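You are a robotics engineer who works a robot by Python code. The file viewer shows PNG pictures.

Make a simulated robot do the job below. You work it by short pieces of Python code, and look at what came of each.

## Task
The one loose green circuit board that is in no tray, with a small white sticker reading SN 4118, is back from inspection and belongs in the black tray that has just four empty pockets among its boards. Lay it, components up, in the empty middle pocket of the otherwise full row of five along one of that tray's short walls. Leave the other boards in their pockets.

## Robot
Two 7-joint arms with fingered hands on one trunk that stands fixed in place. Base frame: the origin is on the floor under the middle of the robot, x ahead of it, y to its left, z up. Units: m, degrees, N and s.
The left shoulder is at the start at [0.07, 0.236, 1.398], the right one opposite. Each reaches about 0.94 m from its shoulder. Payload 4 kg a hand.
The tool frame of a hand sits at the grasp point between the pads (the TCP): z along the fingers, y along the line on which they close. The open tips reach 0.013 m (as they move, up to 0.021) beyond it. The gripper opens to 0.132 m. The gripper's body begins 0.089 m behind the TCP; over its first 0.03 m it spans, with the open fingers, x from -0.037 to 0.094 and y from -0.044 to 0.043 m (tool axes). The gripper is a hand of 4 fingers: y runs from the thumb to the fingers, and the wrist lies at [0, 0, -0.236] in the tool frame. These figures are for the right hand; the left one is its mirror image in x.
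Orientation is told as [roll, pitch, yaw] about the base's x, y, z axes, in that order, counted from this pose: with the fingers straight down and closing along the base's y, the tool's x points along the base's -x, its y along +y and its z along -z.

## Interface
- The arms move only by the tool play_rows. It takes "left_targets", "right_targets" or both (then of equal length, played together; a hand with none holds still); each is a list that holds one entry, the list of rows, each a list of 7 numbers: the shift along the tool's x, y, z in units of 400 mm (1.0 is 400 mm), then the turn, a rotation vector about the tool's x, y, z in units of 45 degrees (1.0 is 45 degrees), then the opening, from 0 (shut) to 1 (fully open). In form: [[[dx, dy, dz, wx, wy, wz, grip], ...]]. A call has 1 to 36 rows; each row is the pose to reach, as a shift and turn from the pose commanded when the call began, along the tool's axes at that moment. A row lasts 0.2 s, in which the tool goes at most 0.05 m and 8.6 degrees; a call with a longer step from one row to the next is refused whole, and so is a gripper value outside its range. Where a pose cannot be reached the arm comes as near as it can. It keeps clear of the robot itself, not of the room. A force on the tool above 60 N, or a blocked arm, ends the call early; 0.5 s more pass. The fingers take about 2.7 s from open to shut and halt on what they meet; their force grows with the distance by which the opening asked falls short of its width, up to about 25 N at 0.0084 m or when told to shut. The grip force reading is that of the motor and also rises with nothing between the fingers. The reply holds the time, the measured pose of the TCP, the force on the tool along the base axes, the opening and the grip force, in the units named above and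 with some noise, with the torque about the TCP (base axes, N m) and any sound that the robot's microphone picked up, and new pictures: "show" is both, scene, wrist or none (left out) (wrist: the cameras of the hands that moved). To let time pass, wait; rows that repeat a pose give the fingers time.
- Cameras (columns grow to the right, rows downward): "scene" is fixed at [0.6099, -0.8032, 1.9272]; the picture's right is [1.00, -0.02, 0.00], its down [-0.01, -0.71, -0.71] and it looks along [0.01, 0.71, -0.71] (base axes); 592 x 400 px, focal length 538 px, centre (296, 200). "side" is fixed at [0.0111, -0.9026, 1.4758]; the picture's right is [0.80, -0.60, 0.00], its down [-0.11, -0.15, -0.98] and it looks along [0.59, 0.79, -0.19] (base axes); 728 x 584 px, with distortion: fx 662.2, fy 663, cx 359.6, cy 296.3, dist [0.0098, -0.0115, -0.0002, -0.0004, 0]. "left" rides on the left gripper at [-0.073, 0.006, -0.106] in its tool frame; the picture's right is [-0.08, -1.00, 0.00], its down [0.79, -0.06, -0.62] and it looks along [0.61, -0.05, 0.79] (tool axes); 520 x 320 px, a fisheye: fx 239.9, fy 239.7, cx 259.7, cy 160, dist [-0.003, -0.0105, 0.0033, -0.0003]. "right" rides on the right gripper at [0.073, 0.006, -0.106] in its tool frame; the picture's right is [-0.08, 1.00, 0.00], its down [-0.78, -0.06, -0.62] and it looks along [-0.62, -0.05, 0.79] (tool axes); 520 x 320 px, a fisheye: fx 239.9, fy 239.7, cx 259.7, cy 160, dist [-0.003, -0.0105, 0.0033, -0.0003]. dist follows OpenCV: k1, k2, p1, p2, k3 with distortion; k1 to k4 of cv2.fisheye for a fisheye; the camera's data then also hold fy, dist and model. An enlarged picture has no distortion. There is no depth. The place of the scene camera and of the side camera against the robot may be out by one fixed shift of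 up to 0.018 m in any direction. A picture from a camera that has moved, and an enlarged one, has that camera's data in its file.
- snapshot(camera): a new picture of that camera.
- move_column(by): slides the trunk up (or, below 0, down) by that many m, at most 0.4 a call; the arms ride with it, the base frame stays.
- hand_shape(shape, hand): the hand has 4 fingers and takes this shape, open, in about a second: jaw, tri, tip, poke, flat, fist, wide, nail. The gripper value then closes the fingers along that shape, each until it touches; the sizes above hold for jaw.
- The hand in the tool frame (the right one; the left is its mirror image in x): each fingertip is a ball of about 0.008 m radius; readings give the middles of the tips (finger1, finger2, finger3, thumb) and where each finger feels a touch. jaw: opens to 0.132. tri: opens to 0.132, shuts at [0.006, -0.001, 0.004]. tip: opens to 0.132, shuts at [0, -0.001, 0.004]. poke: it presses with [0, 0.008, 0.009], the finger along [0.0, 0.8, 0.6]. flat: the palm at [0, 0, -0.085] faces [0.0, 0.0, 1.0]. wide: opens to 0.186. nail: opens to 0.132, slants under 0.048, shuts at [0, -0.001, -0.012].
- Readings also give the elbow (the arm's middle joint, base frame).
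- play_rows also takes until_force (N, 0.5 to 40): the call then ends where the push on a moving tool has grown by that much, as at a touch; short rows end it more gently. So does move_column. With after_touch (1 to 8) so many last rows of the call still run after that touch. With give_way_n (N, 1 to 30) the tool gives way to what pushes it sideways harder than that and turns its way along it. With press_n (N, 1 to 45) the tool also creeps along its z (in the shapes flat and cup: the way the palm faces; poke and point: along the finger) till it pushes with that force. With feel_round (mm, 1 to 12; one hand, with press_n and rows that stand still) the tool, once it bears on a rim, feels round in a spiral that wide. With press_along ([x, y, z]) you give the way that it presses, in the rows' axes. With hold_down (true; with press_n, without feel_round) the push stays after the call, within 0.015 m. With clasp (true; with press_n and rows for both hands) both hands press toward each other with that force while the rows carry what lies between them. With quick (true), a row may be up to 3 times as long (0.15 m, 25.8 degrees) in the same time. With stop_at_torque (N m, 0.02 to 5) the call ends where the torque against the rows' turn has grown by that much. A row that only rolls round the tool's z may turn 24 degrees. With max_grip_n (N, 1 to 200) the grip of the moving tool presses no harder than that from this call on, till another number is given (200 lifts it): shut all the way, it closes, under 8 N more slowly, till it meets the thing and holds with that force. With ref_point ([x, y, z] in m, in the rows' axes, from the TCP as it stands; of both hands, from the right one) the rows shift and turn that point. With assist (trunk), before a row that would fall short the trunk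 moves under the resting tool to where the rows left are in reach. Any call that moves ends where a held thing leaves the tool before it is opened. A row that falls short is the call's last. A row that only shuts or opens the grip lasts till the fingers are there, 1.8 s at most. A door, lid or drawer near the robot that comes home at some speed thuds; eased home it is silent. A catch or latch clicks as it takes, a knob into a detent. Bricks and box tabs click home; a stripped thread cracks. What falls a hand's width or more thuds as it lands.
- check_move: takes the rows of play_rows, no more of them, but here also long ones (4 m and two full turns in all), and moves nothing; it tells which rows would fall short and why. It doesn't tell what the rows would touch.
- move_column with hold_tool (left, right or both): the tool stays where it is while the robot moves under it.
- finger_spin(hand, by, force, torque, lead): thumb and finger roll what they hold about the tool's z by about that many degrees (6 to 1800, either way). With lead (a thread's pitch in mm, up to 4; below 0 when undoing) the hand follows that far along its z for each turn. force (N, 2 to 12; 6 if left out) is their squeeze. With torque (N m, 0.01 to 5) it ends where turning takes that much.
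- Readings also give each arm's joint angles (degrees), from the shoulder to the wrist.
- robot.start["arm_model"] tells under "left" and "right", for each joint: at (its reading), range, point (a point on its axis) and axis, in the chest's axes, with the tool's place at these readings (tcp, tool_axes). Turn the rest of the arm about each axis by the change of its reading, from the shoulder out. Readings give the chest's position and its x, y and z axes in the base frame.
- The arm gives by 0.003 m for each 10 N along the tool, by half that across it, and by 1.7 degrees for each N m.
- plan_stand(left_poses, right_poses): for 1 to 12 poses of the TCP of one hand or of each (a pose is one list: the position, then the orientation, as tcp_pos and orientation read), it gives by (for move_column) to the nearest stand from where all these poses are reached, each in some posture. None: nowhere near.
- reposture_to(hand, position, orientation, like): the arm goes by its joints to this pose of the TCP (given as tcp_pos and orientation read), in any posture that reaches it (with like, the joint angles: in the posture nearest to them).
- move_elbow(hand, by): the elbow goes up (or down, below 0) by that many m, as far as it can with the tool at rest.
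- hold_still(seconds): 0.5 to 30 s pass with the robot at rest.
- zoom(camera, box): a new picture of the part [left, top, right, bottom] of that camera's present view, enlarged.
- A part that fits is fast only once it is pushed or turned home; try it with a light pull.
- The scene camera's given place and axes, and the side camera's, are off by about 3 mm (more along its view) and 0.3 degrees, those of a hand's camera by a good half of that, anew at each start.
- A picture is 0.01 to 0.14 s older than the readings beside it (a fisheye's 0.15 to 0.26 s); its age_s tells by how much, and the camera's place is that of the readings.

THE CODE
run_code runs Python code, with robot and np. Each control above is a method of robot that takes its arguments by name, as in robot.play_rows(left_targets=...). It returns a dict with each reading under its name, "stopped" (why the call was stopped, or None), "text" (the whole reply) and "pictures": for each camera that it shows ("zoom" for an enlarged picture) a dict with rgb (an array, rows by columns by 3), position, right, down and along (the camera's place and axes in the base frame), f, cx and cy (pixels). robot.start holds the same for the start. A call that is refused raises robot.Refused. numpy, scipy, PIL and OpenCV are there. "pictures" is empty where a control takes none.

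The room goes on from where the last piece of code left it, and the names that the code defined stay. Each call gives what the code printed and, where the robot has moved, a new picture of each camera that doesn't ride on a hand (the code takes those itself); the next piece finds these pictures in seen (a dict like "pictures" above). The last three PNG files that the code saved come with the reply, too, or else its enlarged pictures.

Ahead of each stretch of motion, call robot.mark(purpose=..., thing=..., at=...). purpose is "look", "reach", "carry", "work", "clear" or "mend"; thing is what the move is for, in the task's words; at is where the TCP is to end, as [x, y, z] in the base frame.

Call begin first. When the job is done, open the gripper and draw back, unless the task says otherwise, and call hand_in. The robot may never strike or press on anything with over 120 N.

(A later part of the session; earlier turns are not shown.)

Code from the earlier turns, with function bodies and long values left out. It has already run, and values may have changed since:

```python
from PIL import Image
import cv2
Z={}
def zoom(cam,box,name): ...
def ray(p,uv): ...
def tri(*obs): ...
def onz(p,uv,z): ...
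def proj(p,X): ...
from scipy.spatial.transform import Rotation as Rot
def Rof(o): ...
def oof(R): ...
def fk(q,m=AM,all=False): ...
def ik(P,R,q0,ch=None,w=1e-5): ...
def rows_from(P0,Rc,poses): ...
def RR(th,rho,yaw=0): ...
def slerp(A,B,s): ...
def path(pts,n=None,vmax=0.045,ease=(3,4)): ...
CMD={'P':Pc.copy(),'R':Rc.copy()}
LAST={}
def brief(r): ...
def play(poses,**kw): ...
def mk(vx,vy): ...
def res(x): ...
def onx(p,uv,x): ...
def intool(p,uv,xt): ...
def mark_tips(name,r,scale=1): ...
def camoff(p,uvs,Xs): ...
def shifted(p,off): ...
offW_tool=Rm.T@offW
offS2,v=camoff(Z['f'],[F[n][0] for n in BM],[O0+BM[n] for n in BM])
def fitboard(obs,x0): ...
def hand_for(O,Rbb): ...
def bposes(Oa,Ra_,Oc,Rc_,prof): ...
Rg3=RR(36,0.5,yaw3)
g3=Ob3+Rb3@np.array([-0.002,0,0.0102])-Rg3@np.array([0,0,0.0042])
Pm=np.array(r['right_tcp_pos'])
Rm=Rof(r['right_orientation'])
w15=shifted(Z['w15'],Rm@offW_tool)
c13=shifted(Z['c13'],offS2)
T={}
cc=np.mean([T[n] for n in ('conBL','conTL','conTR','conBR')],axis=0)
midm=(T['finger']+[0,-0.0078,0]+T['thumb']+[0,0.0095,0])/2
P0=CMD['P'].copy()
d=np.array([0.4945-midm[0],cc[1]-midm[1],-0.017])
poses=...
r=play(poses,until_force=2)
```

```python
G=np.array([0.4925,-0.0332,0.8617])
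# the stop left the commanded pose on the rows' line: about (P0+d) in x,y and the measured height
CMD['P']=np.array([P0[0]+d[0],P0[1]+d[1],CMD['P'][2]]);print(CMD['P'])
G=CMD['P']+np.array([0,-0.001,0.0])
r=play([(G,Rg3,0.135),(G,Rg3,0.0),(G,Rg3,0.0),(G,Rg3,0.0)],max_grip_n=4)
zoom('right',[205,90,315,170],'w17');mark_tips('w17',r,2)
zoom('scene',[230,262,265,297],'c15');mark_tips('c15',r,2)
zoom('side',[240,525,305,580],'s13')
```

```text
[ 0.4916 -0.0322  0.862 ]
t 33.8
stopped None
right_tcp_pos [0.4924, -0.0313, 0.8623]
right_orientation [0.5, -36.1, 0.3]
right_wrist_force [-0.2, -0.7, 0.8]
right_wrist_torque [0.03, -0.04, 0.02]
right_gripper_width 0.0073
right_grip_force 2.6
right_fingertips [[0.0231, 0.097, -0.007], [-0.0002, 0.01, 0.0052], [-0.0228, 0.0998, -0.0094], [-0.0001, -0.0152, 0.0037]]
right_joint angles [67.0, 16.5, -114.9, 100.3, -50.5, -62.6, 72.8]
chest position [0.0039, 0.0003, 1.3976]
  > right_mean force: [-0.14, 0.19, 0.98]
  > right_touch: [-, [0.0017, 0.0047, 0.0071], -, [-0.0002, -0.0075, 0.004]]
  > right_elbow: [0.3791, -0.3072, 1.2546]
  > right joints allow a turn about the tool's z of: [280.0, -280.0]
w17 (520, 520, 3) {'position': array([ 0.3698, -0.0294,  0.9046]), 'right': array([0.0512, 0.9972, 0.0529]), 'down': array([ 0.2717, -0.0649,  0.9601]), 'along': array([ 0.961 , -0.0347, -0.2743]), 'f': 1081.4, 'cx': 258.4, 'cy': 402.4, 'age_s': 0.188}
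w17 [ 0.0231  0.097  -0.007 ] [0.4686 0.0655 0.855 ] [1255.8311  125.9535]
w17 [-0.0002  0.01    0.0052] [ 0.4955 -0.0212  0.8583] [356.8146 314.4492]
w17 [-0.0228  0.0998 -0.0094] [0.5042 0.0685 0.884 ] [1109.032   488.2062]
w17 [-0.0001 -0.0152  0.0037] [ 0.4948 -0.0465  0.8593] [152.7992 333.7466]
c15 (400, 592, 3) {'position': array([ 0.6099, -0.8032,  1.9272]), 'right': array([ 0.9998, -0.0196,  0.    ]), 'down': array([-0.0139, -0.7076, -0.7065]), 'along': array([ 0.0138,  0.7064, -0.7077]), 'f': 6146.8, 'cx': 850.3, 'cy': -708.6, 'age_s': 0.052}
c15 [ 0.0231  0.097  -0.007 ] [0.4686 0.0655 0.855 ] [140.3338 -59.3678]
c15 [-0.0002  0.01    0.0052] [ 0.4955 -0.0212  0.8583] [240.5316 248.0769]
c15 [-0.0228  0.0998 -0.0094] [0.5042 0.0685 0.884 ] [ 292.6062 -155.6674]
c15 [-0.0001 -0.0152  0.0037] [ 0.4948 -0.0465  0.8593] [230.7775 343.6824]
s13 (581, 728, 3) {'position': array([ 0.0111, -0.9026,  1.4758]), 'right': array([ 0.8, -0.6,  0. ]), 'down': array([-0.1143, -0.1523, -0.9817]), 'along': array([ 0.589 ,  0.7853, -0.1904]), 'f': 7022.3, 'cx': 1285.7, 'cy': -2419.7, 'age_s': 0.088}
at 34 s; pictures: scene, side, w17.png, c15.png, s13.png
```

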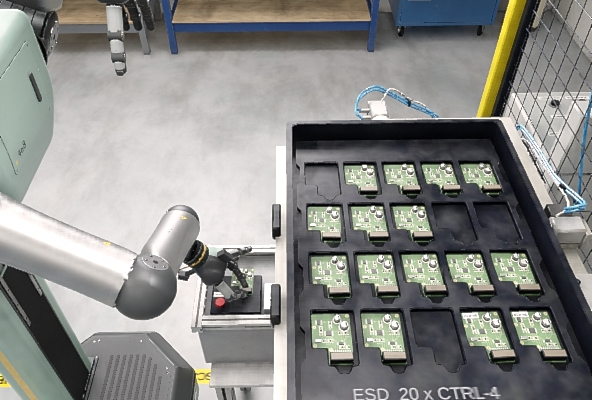

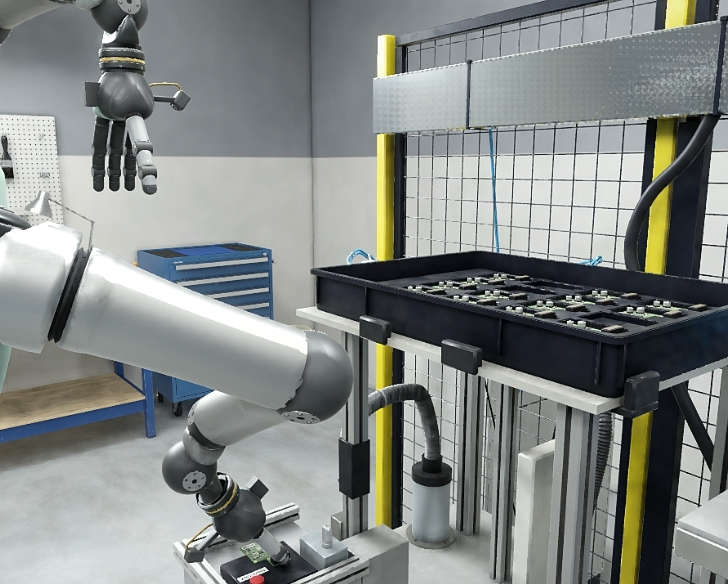

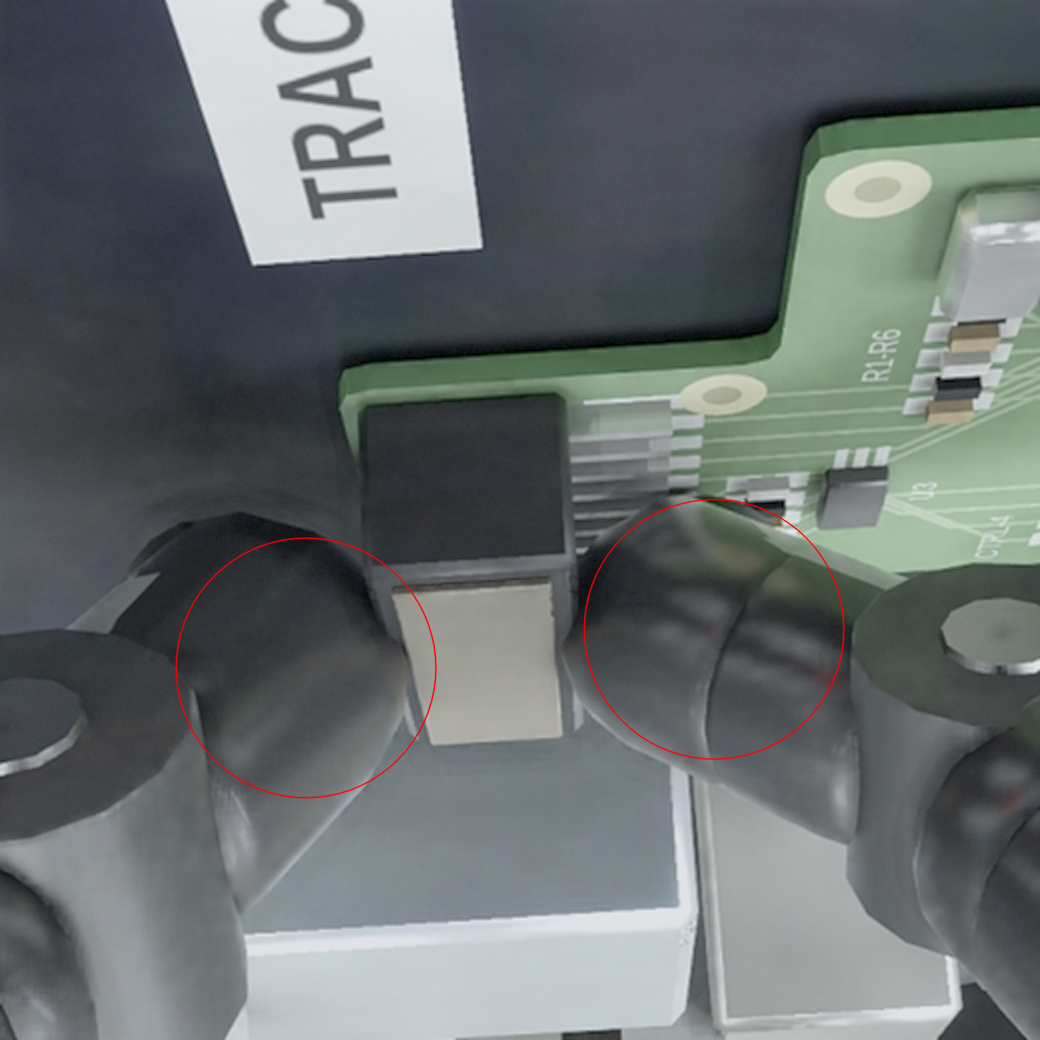

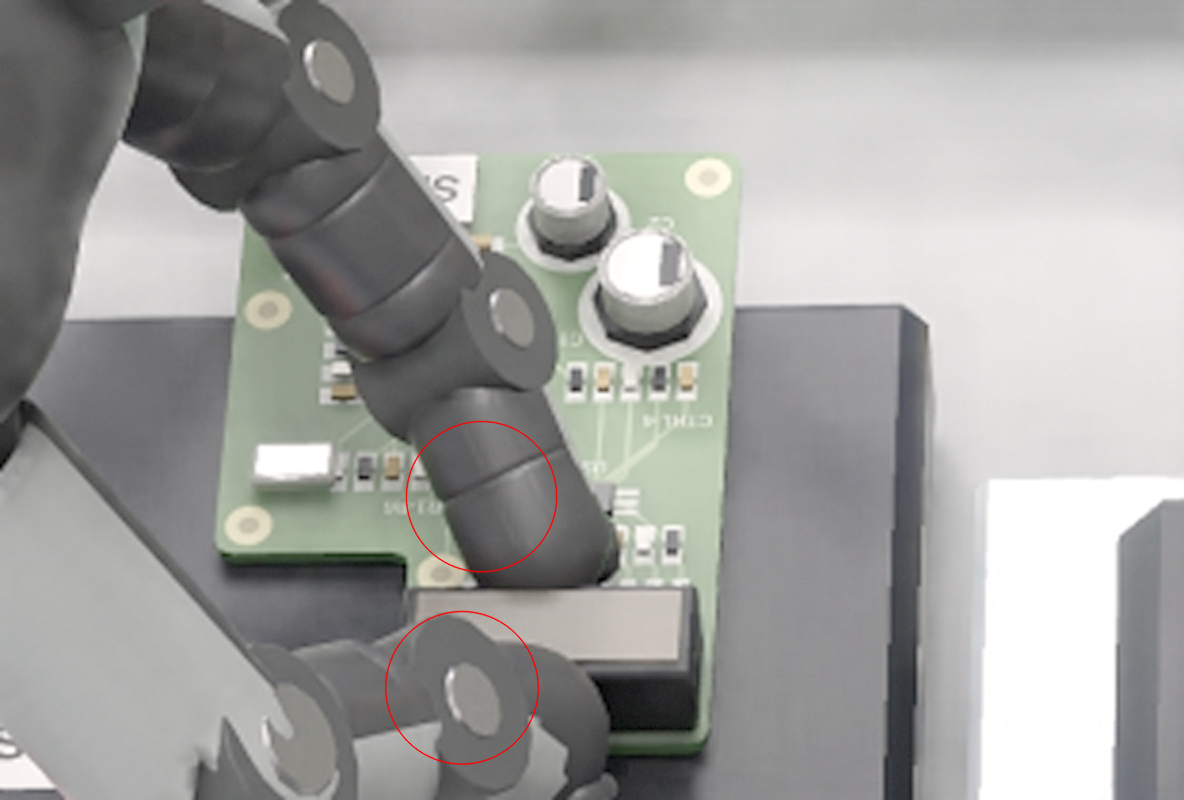

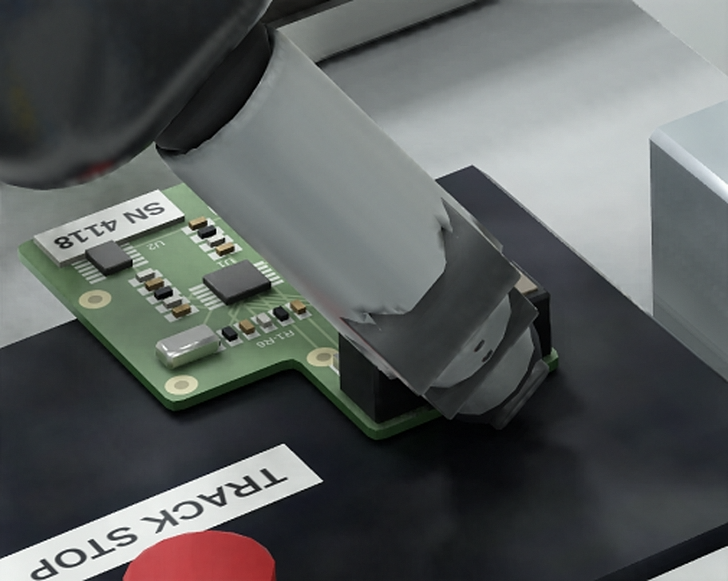

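```python
P0=CMD['P'].copy()
robot.mark(purpose="carry",thing="loose green circuit board SN 4118",at=[0.815,-0.447,1.284])
r=play([(P0+[0,0,h],Rg3,0.0) for h in (0.001,0.003,0.006,0.009,0.011,0.012)])
zoom('right',[205,90,315,170],'w18');mark_tips('w18',r,2)
zoom('right',[220,80,400,200],'w19')
zoom('side',[230,515,305,580],'s14')
```

```text
t 35.4
stopped None
right_tcp_pos [0.4931, -0.0323, 0.8738]
right_orientation [0.5, -36.1, 0.3]
right_wrist_force [0.3, 0.5, -1.1]
right_wrist_torque [-0.01, 0.0, 0.0]
right_gripper_width 0.0064
right_grip_force 2.9
right_fingertips [[0.0235, 0.0907, -0.0032], [0.0003, 0.0111, 0.0061], [-0.0234, 0.0936, -0.005], [-0.0001, -0.0152, 0.0037]]
right_joint angles [66.9, 17.2, -112.5, 101.8, -54.1, -63.0, 74.2]
chest position [0.0038, -0.0, 1.3976]
  > right_touch: [-, [-0.0006, 0.0048, 0.0049], -, [0.0003, -0.0069, 0.0051]]
  > right_elbow: [0.3794, -0.3128, 1.2521]
  > right joints allow a turn about the tool's z of: [280.0, -280.0]
w18 (520, 520, 3) {'position': array([ 0.3708, -0.0296,  0.9171]), 'right': array([0.0523, 0.9973, 0.0534]), 'down': array([ 0.2704, -0.0656,  0.9605]), 'along': array([ 0.9613, -0.0357, -0.2732]), 'f': 1081.4, 'cx': 258.4, 'cy': 402.4, 'age_s': 0.206}
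w18 [ 0.0235  0.0907 -0.0032] [0.4713 0.0583 0.8632] [1157.9115   98.7149]
w18 [0.0003 0.0111 0.0061] [ 0.4963 -0.0211  0.8688] [359.044  296.9237]
w18 [-0.0234  0.0936 -0.005 ] [0.5081 0.0613 0.8923] [1028.833   460.8559]
w18 [-0.0001 -0.0152  0.0037] [ 0.4955 -0.0475  0.8708] [146.6933 324.3549]
w19 (520, 520, 3) {'position': array([ 0.3708, -0.0296,  0.9171]), 'right': array([0.0523, 0.9973, 0.0534]), 'down': array([ 0.2704, -0.0656,  0.9605]), 'along': array([ 0.9613, -0.0357, -0.2732]), 'f': 597.8, 'cx': 103.8, 'cy': 321.3, 'age_s': 0.206}
s14 (581, 728, 3) {'position': array([ 0.0111, -0.9026,  1.4758]), 'right': array([ 0.8, -0.6,  0. ]), 'down': array([-0.1143, -0.1523, -0.9817]), 'along': array([ 0.589 ,  0.7853, -0.1904]), 'f': 5935.8, 'cx': 1188.1, 'cy': -1955.5, 'age_s': 0.105}
at 35 s; pictures: scene, side, w18.png, w19.png, s14.png
```

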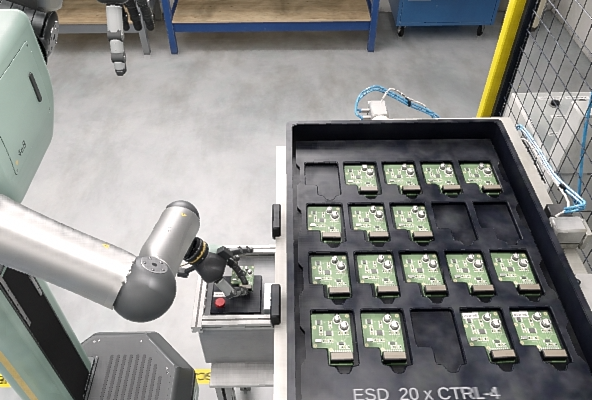

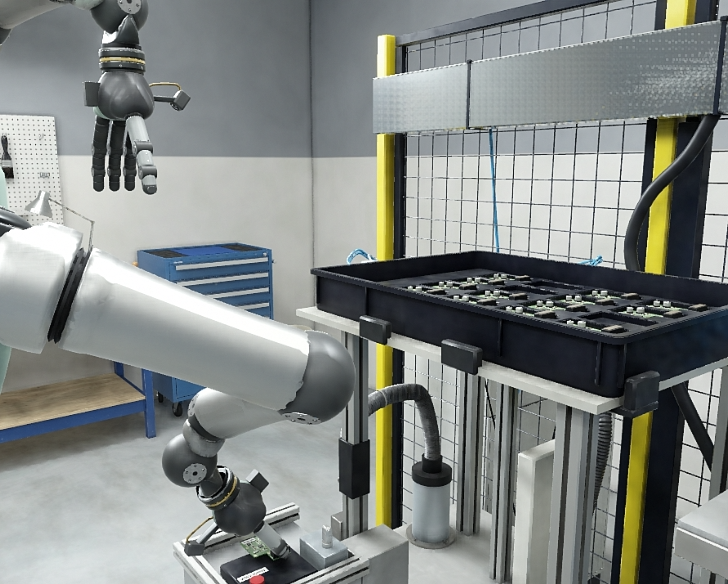

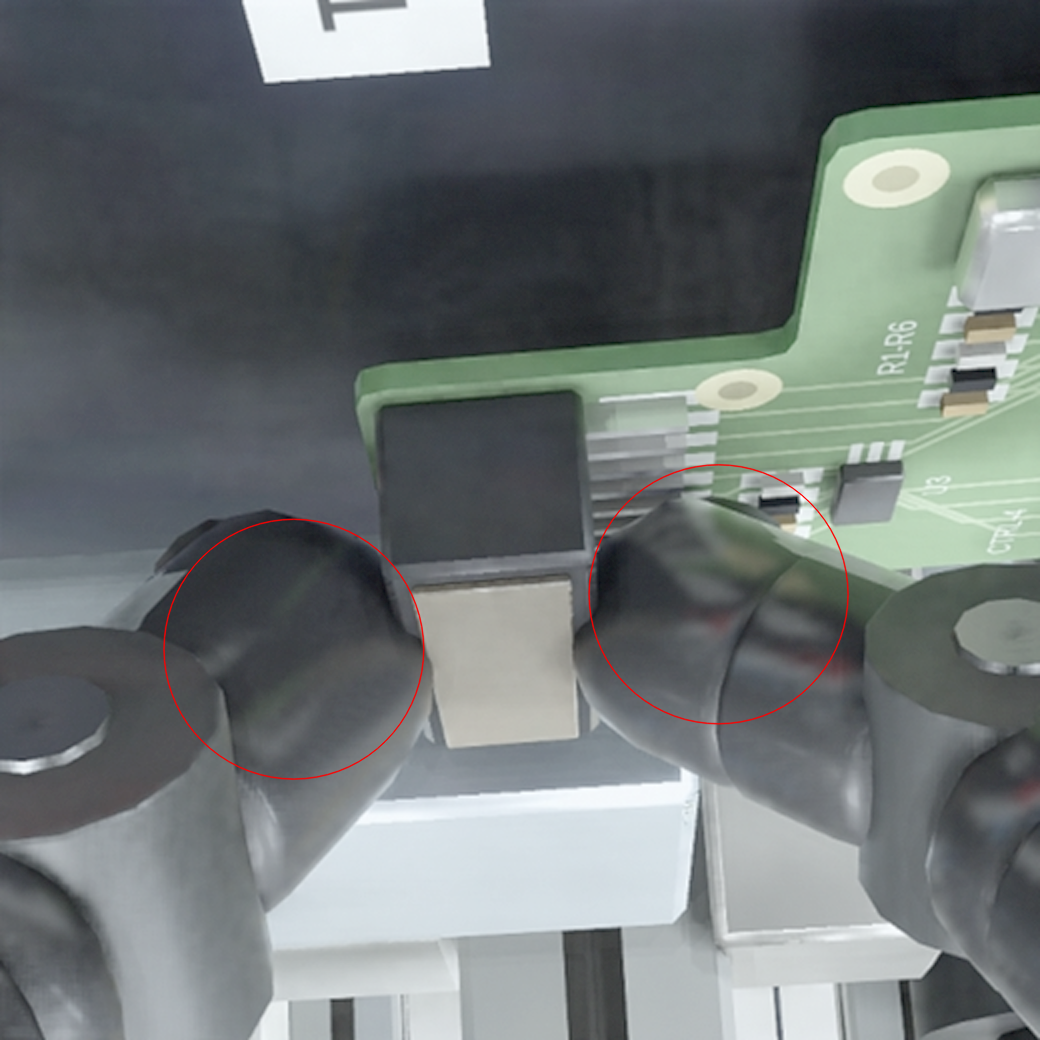

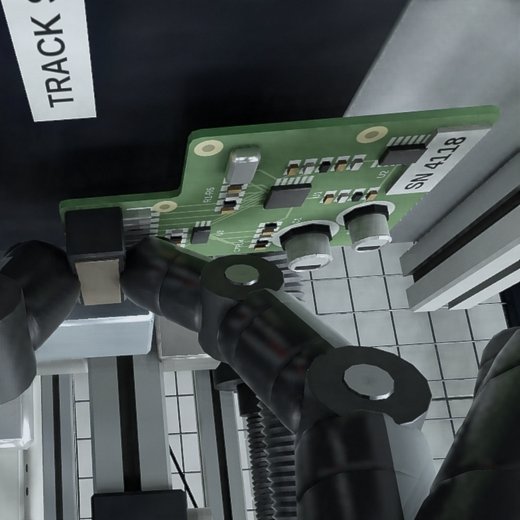

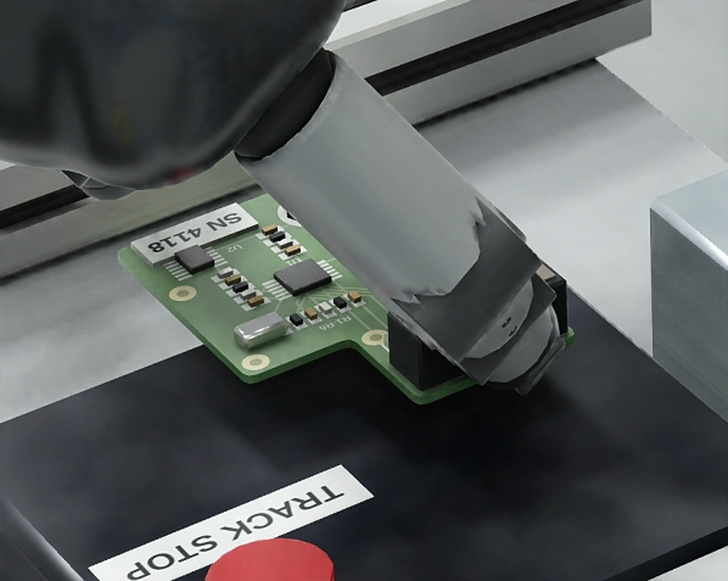

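```python
r=robot.hold_still(seconds=2.0);LAST['r']=r;brief(r)
zoom('right',[205,90,315,170],'w20');mark_tips('w20',r,2)
zoom('right',[220,80,400,200],'w21')
def track(a,b,pts,h=14):
    A_=cv2.cvtColor(np.asarray(Z[a]['rgb']).astype('uint8'),cv2.COLOR_RGB2GRAY);B_=cv2.cvtColor(np.asarray(Z[b]['rgb']).astype('uint8'),cv2.COLOR_RGB2GRAY)
    p=np.array(pts,np.float32).reshape(-1,1,2)
    q,stt,e=cv2.calcOpticalFlowPyrLK(A_,B_,p,None,winSize=(2*h+1,2*h+1),maxLevel=3)
    return (q-p).reshape(-1,2).round(2)
print(track('w19','w21',[(208,148),(371,134),(165,207),(440,160),(309,258),(98,265)]))
```

```text
t 37.4
stopped None
right_tcp_pos [0.4931, -0.0321, 0.8736]
right_orientation [0.5, -36.1, 0.3]
right_wrist_force [0.2, -0.8, -1.0]
right_wrist_torque [-0.02, 0.01, -0.02]
right_gripper_width 0.0064
right_grip_force 2.9
right_fingertips [[0.0235, 0.0907, -0.0032], [0.0003, 0.0111, 0.0061], [-0.0234, 0.0936, -0.005], [-0.0001, -0.0152, 0.0037]]
right_joint angles [66.9, 17.2, -112.5, 101.7, -54.1, -63.0, 74.2]
chest position [0.0039, 0.0002, 1.3976]
  > right_mean force: [0.1, 0.14, -0.11]
  > right_touch: [-, [-0.0002, 0.0048, 0.0052], -, [0.0011, -0.0072, 0.0052]]
  > right_elbow: [0.3794, -0.3128, 1.2521]
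w20 (520, 520, 3) {'position': array([ 0.3709, -0.0294,  0.9169]), 'right': array([0.0524, 0.9973, 0.0531]), 'down': array([ 0.2706, -0.0653,  0.9605]), 'along': array([ 0.9613, -0.0359, -0.2733]), 'f': 1081.4, 'cx': 258.4, 'cy': 402.4, 'age_s': 0.206}
w20 [ 0.0235  0.0907 -0.0032] [0.4713 0.0585 0.863 ] [1159.0228   98.6047]
w20 [0.0003 0.0111 0.0061] [ 0.4963 -0.0209  0.8686] [359.2908 296.855 ]
w20 [-0.0234  0.0936 -0.005 ] [0.5081 0.0615 0.8921] [1029.5966  461.1252]
w20 [-0.0001 -0.0152  0.0037] [ 0.4955 -0.0473  0.8706] [146.7912 324.2426]
w21 (520, 520, 3) {'position': array([ 0.3709, -0.0294,  0.9169]), 'right': array([0.0524, 0.9973, 0.0531]), 'down': array([ 0.2706, -0.0653,  0.9605]), 'along': array([ 0.9613, -0.0359, -0.2733]), 'f': 597.8, 'cx': 103.8, 'cy': 321.3, 'age_s': 0.206}
[[ 0.12 -0.06]
 [-0.01  0.07]
 [ 0.05 -0.04]
 [ 0.02 -0.03]
 [-0.22 -0.01]
 [ 0.23 -0.19]]
at 37 s; pictures: scene, side, w20.png, w21.png
```

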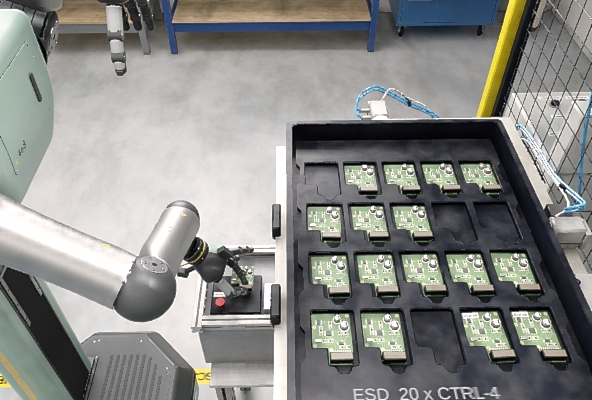

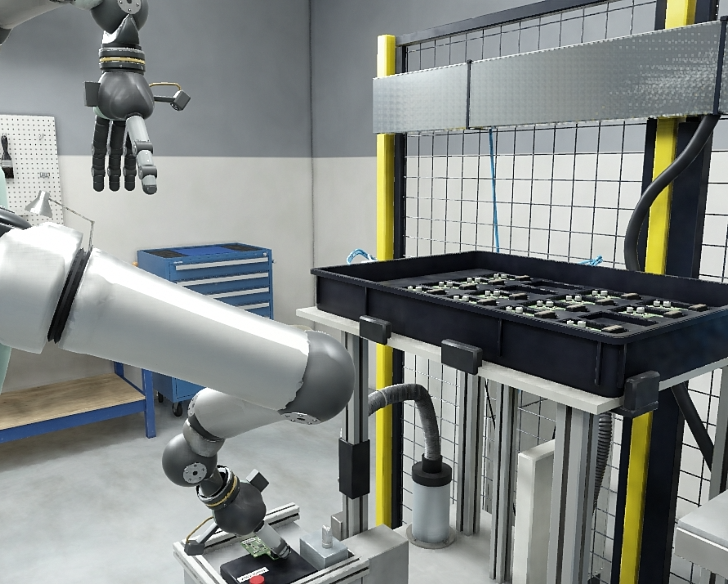

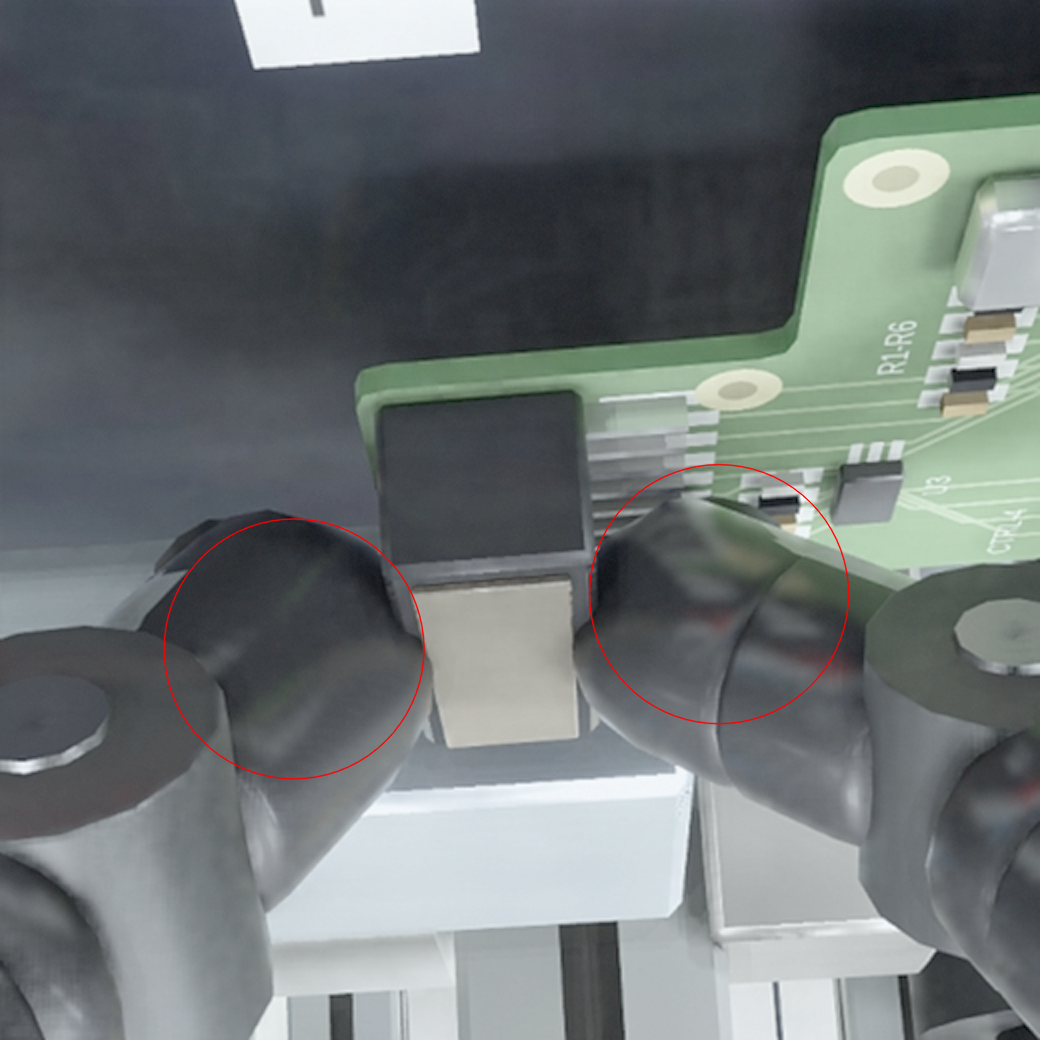

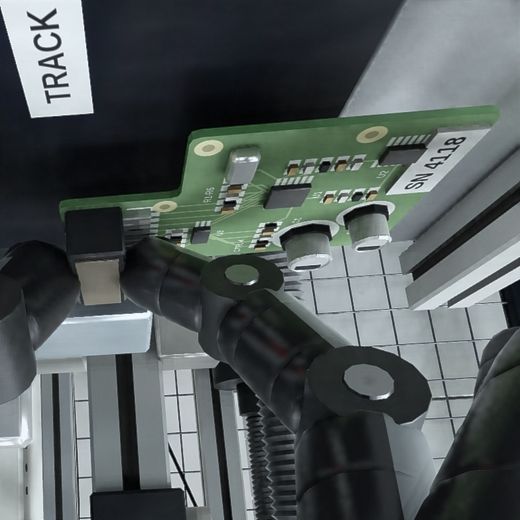

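```python
P0=CMD['P'].copy()
Rp=Rot.from_euler('xz',[3.0,-0.8],degrees=True).as_matrix()@Rg3
hovp=np.array([0.812,-0.444,1.316])
X,s=path([P0,[0.490,-0.06,0.93],[0.492,-0.21,1.03],[0.497,-0.38,1.15],[0.50,-0.465,1.27],[0.535,-0.475,1.355],[0.64,-0.46,1.378],[0.75,-0.448,1.355],hovp],vmax=0.036,ease=(4,5))
print(len(X));print(np.array(X).round(3).tolist())
poses=[(x,slerp(Rg3,Rp,si),0.0) for x,si in zip(X,s)]
t=robot.check_move(right_targets=[rows_from(CMD['P'],CMD['R'],poses)])['text'];print(t)
t2=robot.check_move(right_targets=[rows_from(CMD['P'],CMD['R'],poses[1:]+[(np.array([0.818,-0.450,1.28]),Rp,0)])])['text'];print(t2)
```

```text
33
[[0.491, -0.036, 0.88], [0.491, -0.041, 0.893], [0.49, -0.05, 0.912], [0.49, -0.064, 0.936], [0.49, -0.089, 0.961], [0.49, -0.117, 0.982], [0.49, -0.147, 0.999], [0.491, -0.179, 1.014], [0.492, -0.21, 1.03], [0.493, -0.241, 1.047], [0.495, -0.27, 1.065], [0.496, -0.299, 1.084], [0.497, -0.327, 1.105], [0.497, -0.354, 1.127], [0.497, -0.38, 1.15], [0.496, -0.405, 1.175], [0.495, -0.428, 1.201], [0.496, -0.448, 1.23], [0.499, -0.462, 1.262], [0.505, -0.471, 1.295], [0.516, -0.475, 1.328], [0.536, -0.475, 1.356], [0.567, -0.471, 1.372], [0.601, -0.466, 1.378], [0.635, -0.461, 1.378], [0.67, -0.456, 1.376], [0.704, -0.452, 1.37], [0.737, -0.449, 1.36], [0.764, -0.447, 1.348], [0.783, -0.446, 1.336], [0.798, -0.445, 1.326], [0.807, -0.444, 1.319], [0.812, -0.444, 1.316]]
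right hand would fall short: row 20 (row 20: joint 5 at its end (1 is at the shoulder); short by 0.006 m and 0.0 degrees; another posture of the arm reaches the last pose; with assist the robot looks for a place from which the rows are in reach)
right fingertips at the last pose, as now bent (base frame): [[0.792, -0.352, 1.311], [0.816, -0.432, 1.312], [0.828, -0.352, 1.34], [0.815, -0.458, 1.312]]
right hand would fall short: row 19 (row 19: joint 5 at its end (1 is at the shoulder); short by 0.006 m and 0.0 degrees; another posture of the arm reaches the last pose; with assist the robot looks for a place from which the rows are in reach)
right fingertips at the last pose, as now bent (base frame): [[0.798, -0.358, 1.275], [0.822, -0.438, 1.276], [0.834, -0.358, 1.304], [0.821, -0.465, 1.276]]
at 37 s; pictures: scene, side
```

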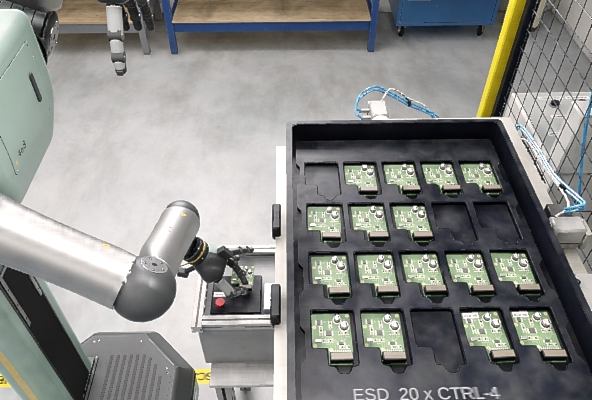

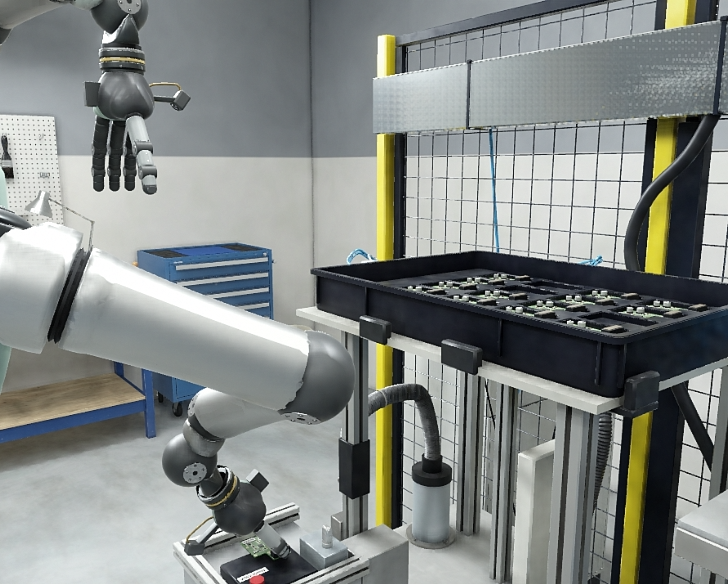

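```python
def mkc(vx,vy):
    X,s=path([P0,[0.491,-0.06,0.93],[0.497,-0.21,1.03],[vx-0.004,vy+0.085,1.15],[vx,vy,1.27],[vx+0.035,vy-0.003,1.355],[0.645,(vy-0.448)/2,1.378],[0.75,-0.45,1.355],hovp],vmax=0.036,ease=(4,5))
    return [(x,slerp(Rg3,Rp,si),0.0) for x,si in zip(X,s)]
res_={}
for vx,vy in ((0.505,-0.48),(0.51,-0.485),(0.512,-0.495),(0.512,-0.51)):
    poses=mkc(vx,vy)
    t=robot.check_move(right_targets=[rows_from(CMD['P'],CMD['R'],poses)])['text'].split('\n')[0];print(vx,vy,len(poses),t[:120]);res_[(vx,vy)]='every row' in t
if res_[(0.51,-0.485)] and res_[(0.512,-0.495)]:
    robot.mark(purpose="carry",thing="loose green circuit board SN 4118, to the empty middle pocket",at=[0.815,-0.447,1.284])
    r=play(mkc(0.512,-0.495))
    zoom('right',[170,30,400,190],'w22')
    zoom('scene',[375,280,505,390],'c16')
    zoom('side',[540,250,680,350],'s15')
```

```text
0.505 -0.48 33 right hand would fall short: row 21 (row 21: joint 5 at its end (1 is at the shoulder); short by 0.031 m and 0.0 degrees
0.51 -0.485 33 every row is in reach
0.512 -0.495 33 every row is in reach
0.512 -0.51 34 right hand would fall short: row 22 (row 22: joint 5 at its end (1 is at the shoulder); short by 0.029 m and 0.0 degrees
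t 46.4
stopped None
right_tcp_pos [0.8107, -0.4417, 1.3155]
right_orientation [4.0, -36.1, -2.7]
right_wrist_force [-0.1, -0.1, 0.1]
right_wrist_torque [0.02, -0.01, 0.03]
right_gripper_width 0.0073
right_grip_force 2.7
right_fingertips [[0.0226, 0.0896, -0.0032], [0.0003, 0.0111, 0.0061], [-0.0229, 0.0894, -0.0019], [0.0004, -0.0136, 0.0023]]
right_joint angles [118.5, 36.6, -122.7, 46.5, -56.1, 21.9, 20.2]
chest position [0.0043, -0.0019, 1.3983]
  > right_touch: [-, [0.0, 0.0052, 0.0055], -, [0.0003, -0.0073, 0.0042]]
  > right_elbow: [0.3347, -0.4216, 1.527]
  > right joints allow a turn about the tool's z of: [180.0, -210.0]
w22 (520, 520, 3) {'position': array([ 0.6903, -0.4401,  1.3594]), 'right': array([0.0678, 0.9926, 0.1014]), 'down': array([ 0.2719, -0.1161,  0.9553]), 'along': array([ 0.96  , -0.0372, -0.2778]), 'f': 433.4, 'cx': 191.2, 'cy': 381.2, 'age_s': 0.2}
c16 (400, 592, 3) {'position': array([ 0.6099, -0.8032,  1.9272]), 'right': array([ 0.9998, -0.0196,  0.    ]), 'down': array([-0.0139, -0.7076, -0.7065]), 'along': array([ 0.0138,  0.7064, -0.7077]), 'f': 1955.8, 'cx': -227.6, 'cy': -290.9, 'age_s': 0.064}
s15 (581, 728, 3) {'position': array([ 0.0111, -0.9026,  1.4758]), 'right': array([ 0.8, -0.6,  0. ]), 'down': array([-0.1143, -0.1523, -0.9817]), 'along': array([ 0.589 ,  0.7853, -0.1904]), 'f': 3449.1, 'cx': -939.2, 'cy': 271.1, 'age_s': 0.1}
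at 46 s; pictures: scene, side, w22.png, c16.png, s15.png
```

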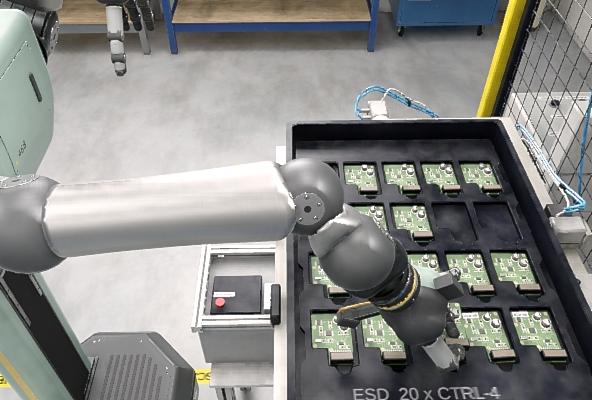

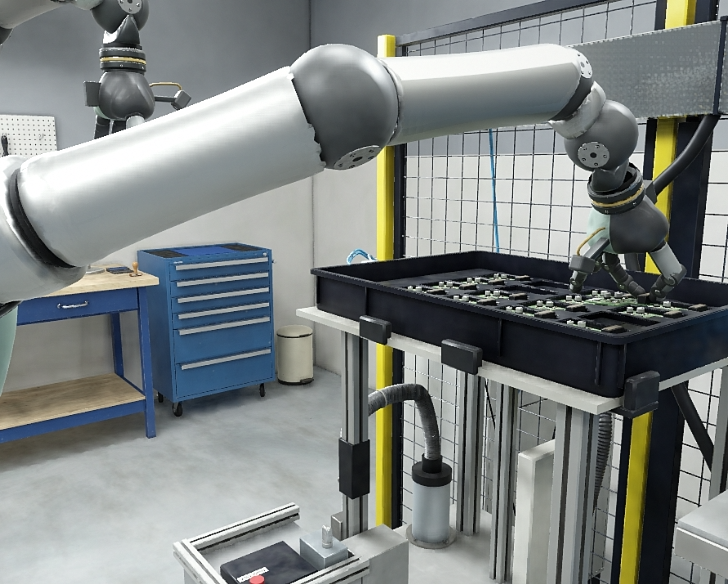

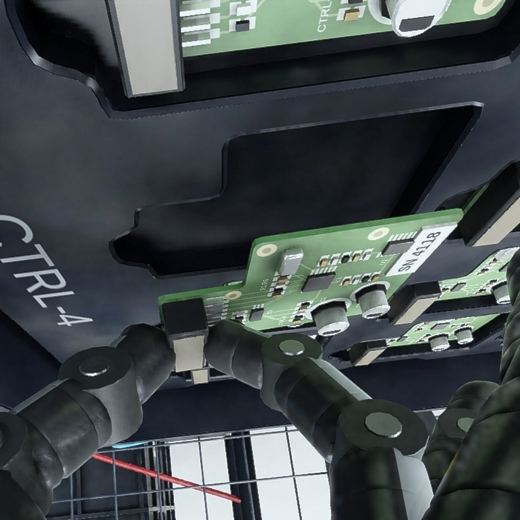

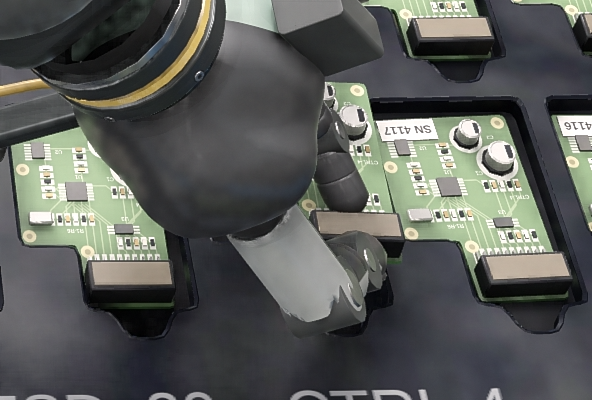

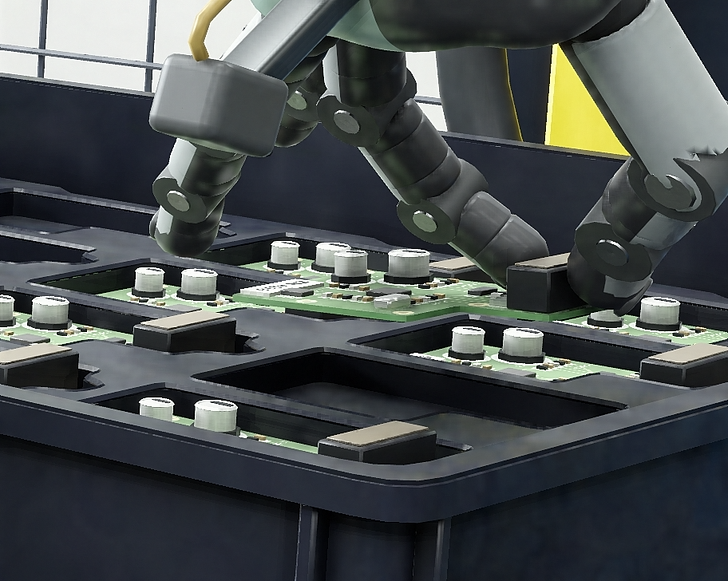

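```python
zoom('scene',[425,295,495,365],'c17')
zoom('side',[575,275,675,345],'s16')
zoom('right',[205,40,395,180],'w23')
for n in ('c17','w23'):
    im=np.asarray(Z[n]['rgb']).astype('uint8');im=cv2.resize(im,None,fx=2,fy=2,interpolation=cv2.INTER_CUBIC)
    Image.fromarray(np.clip(255*(im/255.)**0.65,0,255).astype('uint8')).save(n+'.png')
im=np.asarray(Z['s16']['rgb']).astype('uint8');Image.fromarray(np.clip(255*(im/255.)**0.7,0,255).astype('uint8')).save('s16.png')
```

```text
c17 (400, 592, 3) {'position': array([ 0.6099, -0.8032,  1.9272]), 'right': array([ 0.9998, -0.0196,  0.    ]), 'down': array([-0.0139, -0.7076, -0.7065]), 'along': array([ 0.0138,  0.7064, -0.7077]), 'f': 3073.4, 'cx': -641.1, 'cy': -542.9, 'age_s': 0.064}
s16 (581, 728, 3) {'position': array([ 0.0111, -0.9026,  1.4758]), 'right': array([ 0.8, -0.6,  0. ]), 'down': array([-0.1143, -0.1523, -0.9817]), 'along': array([ 0.589 ,  0.7853, -0.1904]), 'f': 4833.8, 'cx': -1571.6, 'cy': 190.8, 'age_s': 0.1}
w23 (520, 520, 3) {'position': array([ 0.6903, -0.4401,  1.3594]), 'right': array([0.0678, 0.9926, 0.1014]), 'down': array([ 0.2719, -0.1161,  0.9553]), 'along': array([ 0.96  , -0.0372, -0.2778]), 'f': 540.4, 'cx': 137.6, 'cy': 404.1, 'age_s': 0.2}
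at 46 s; pictures: c17.png, w23.png, s16.png
```

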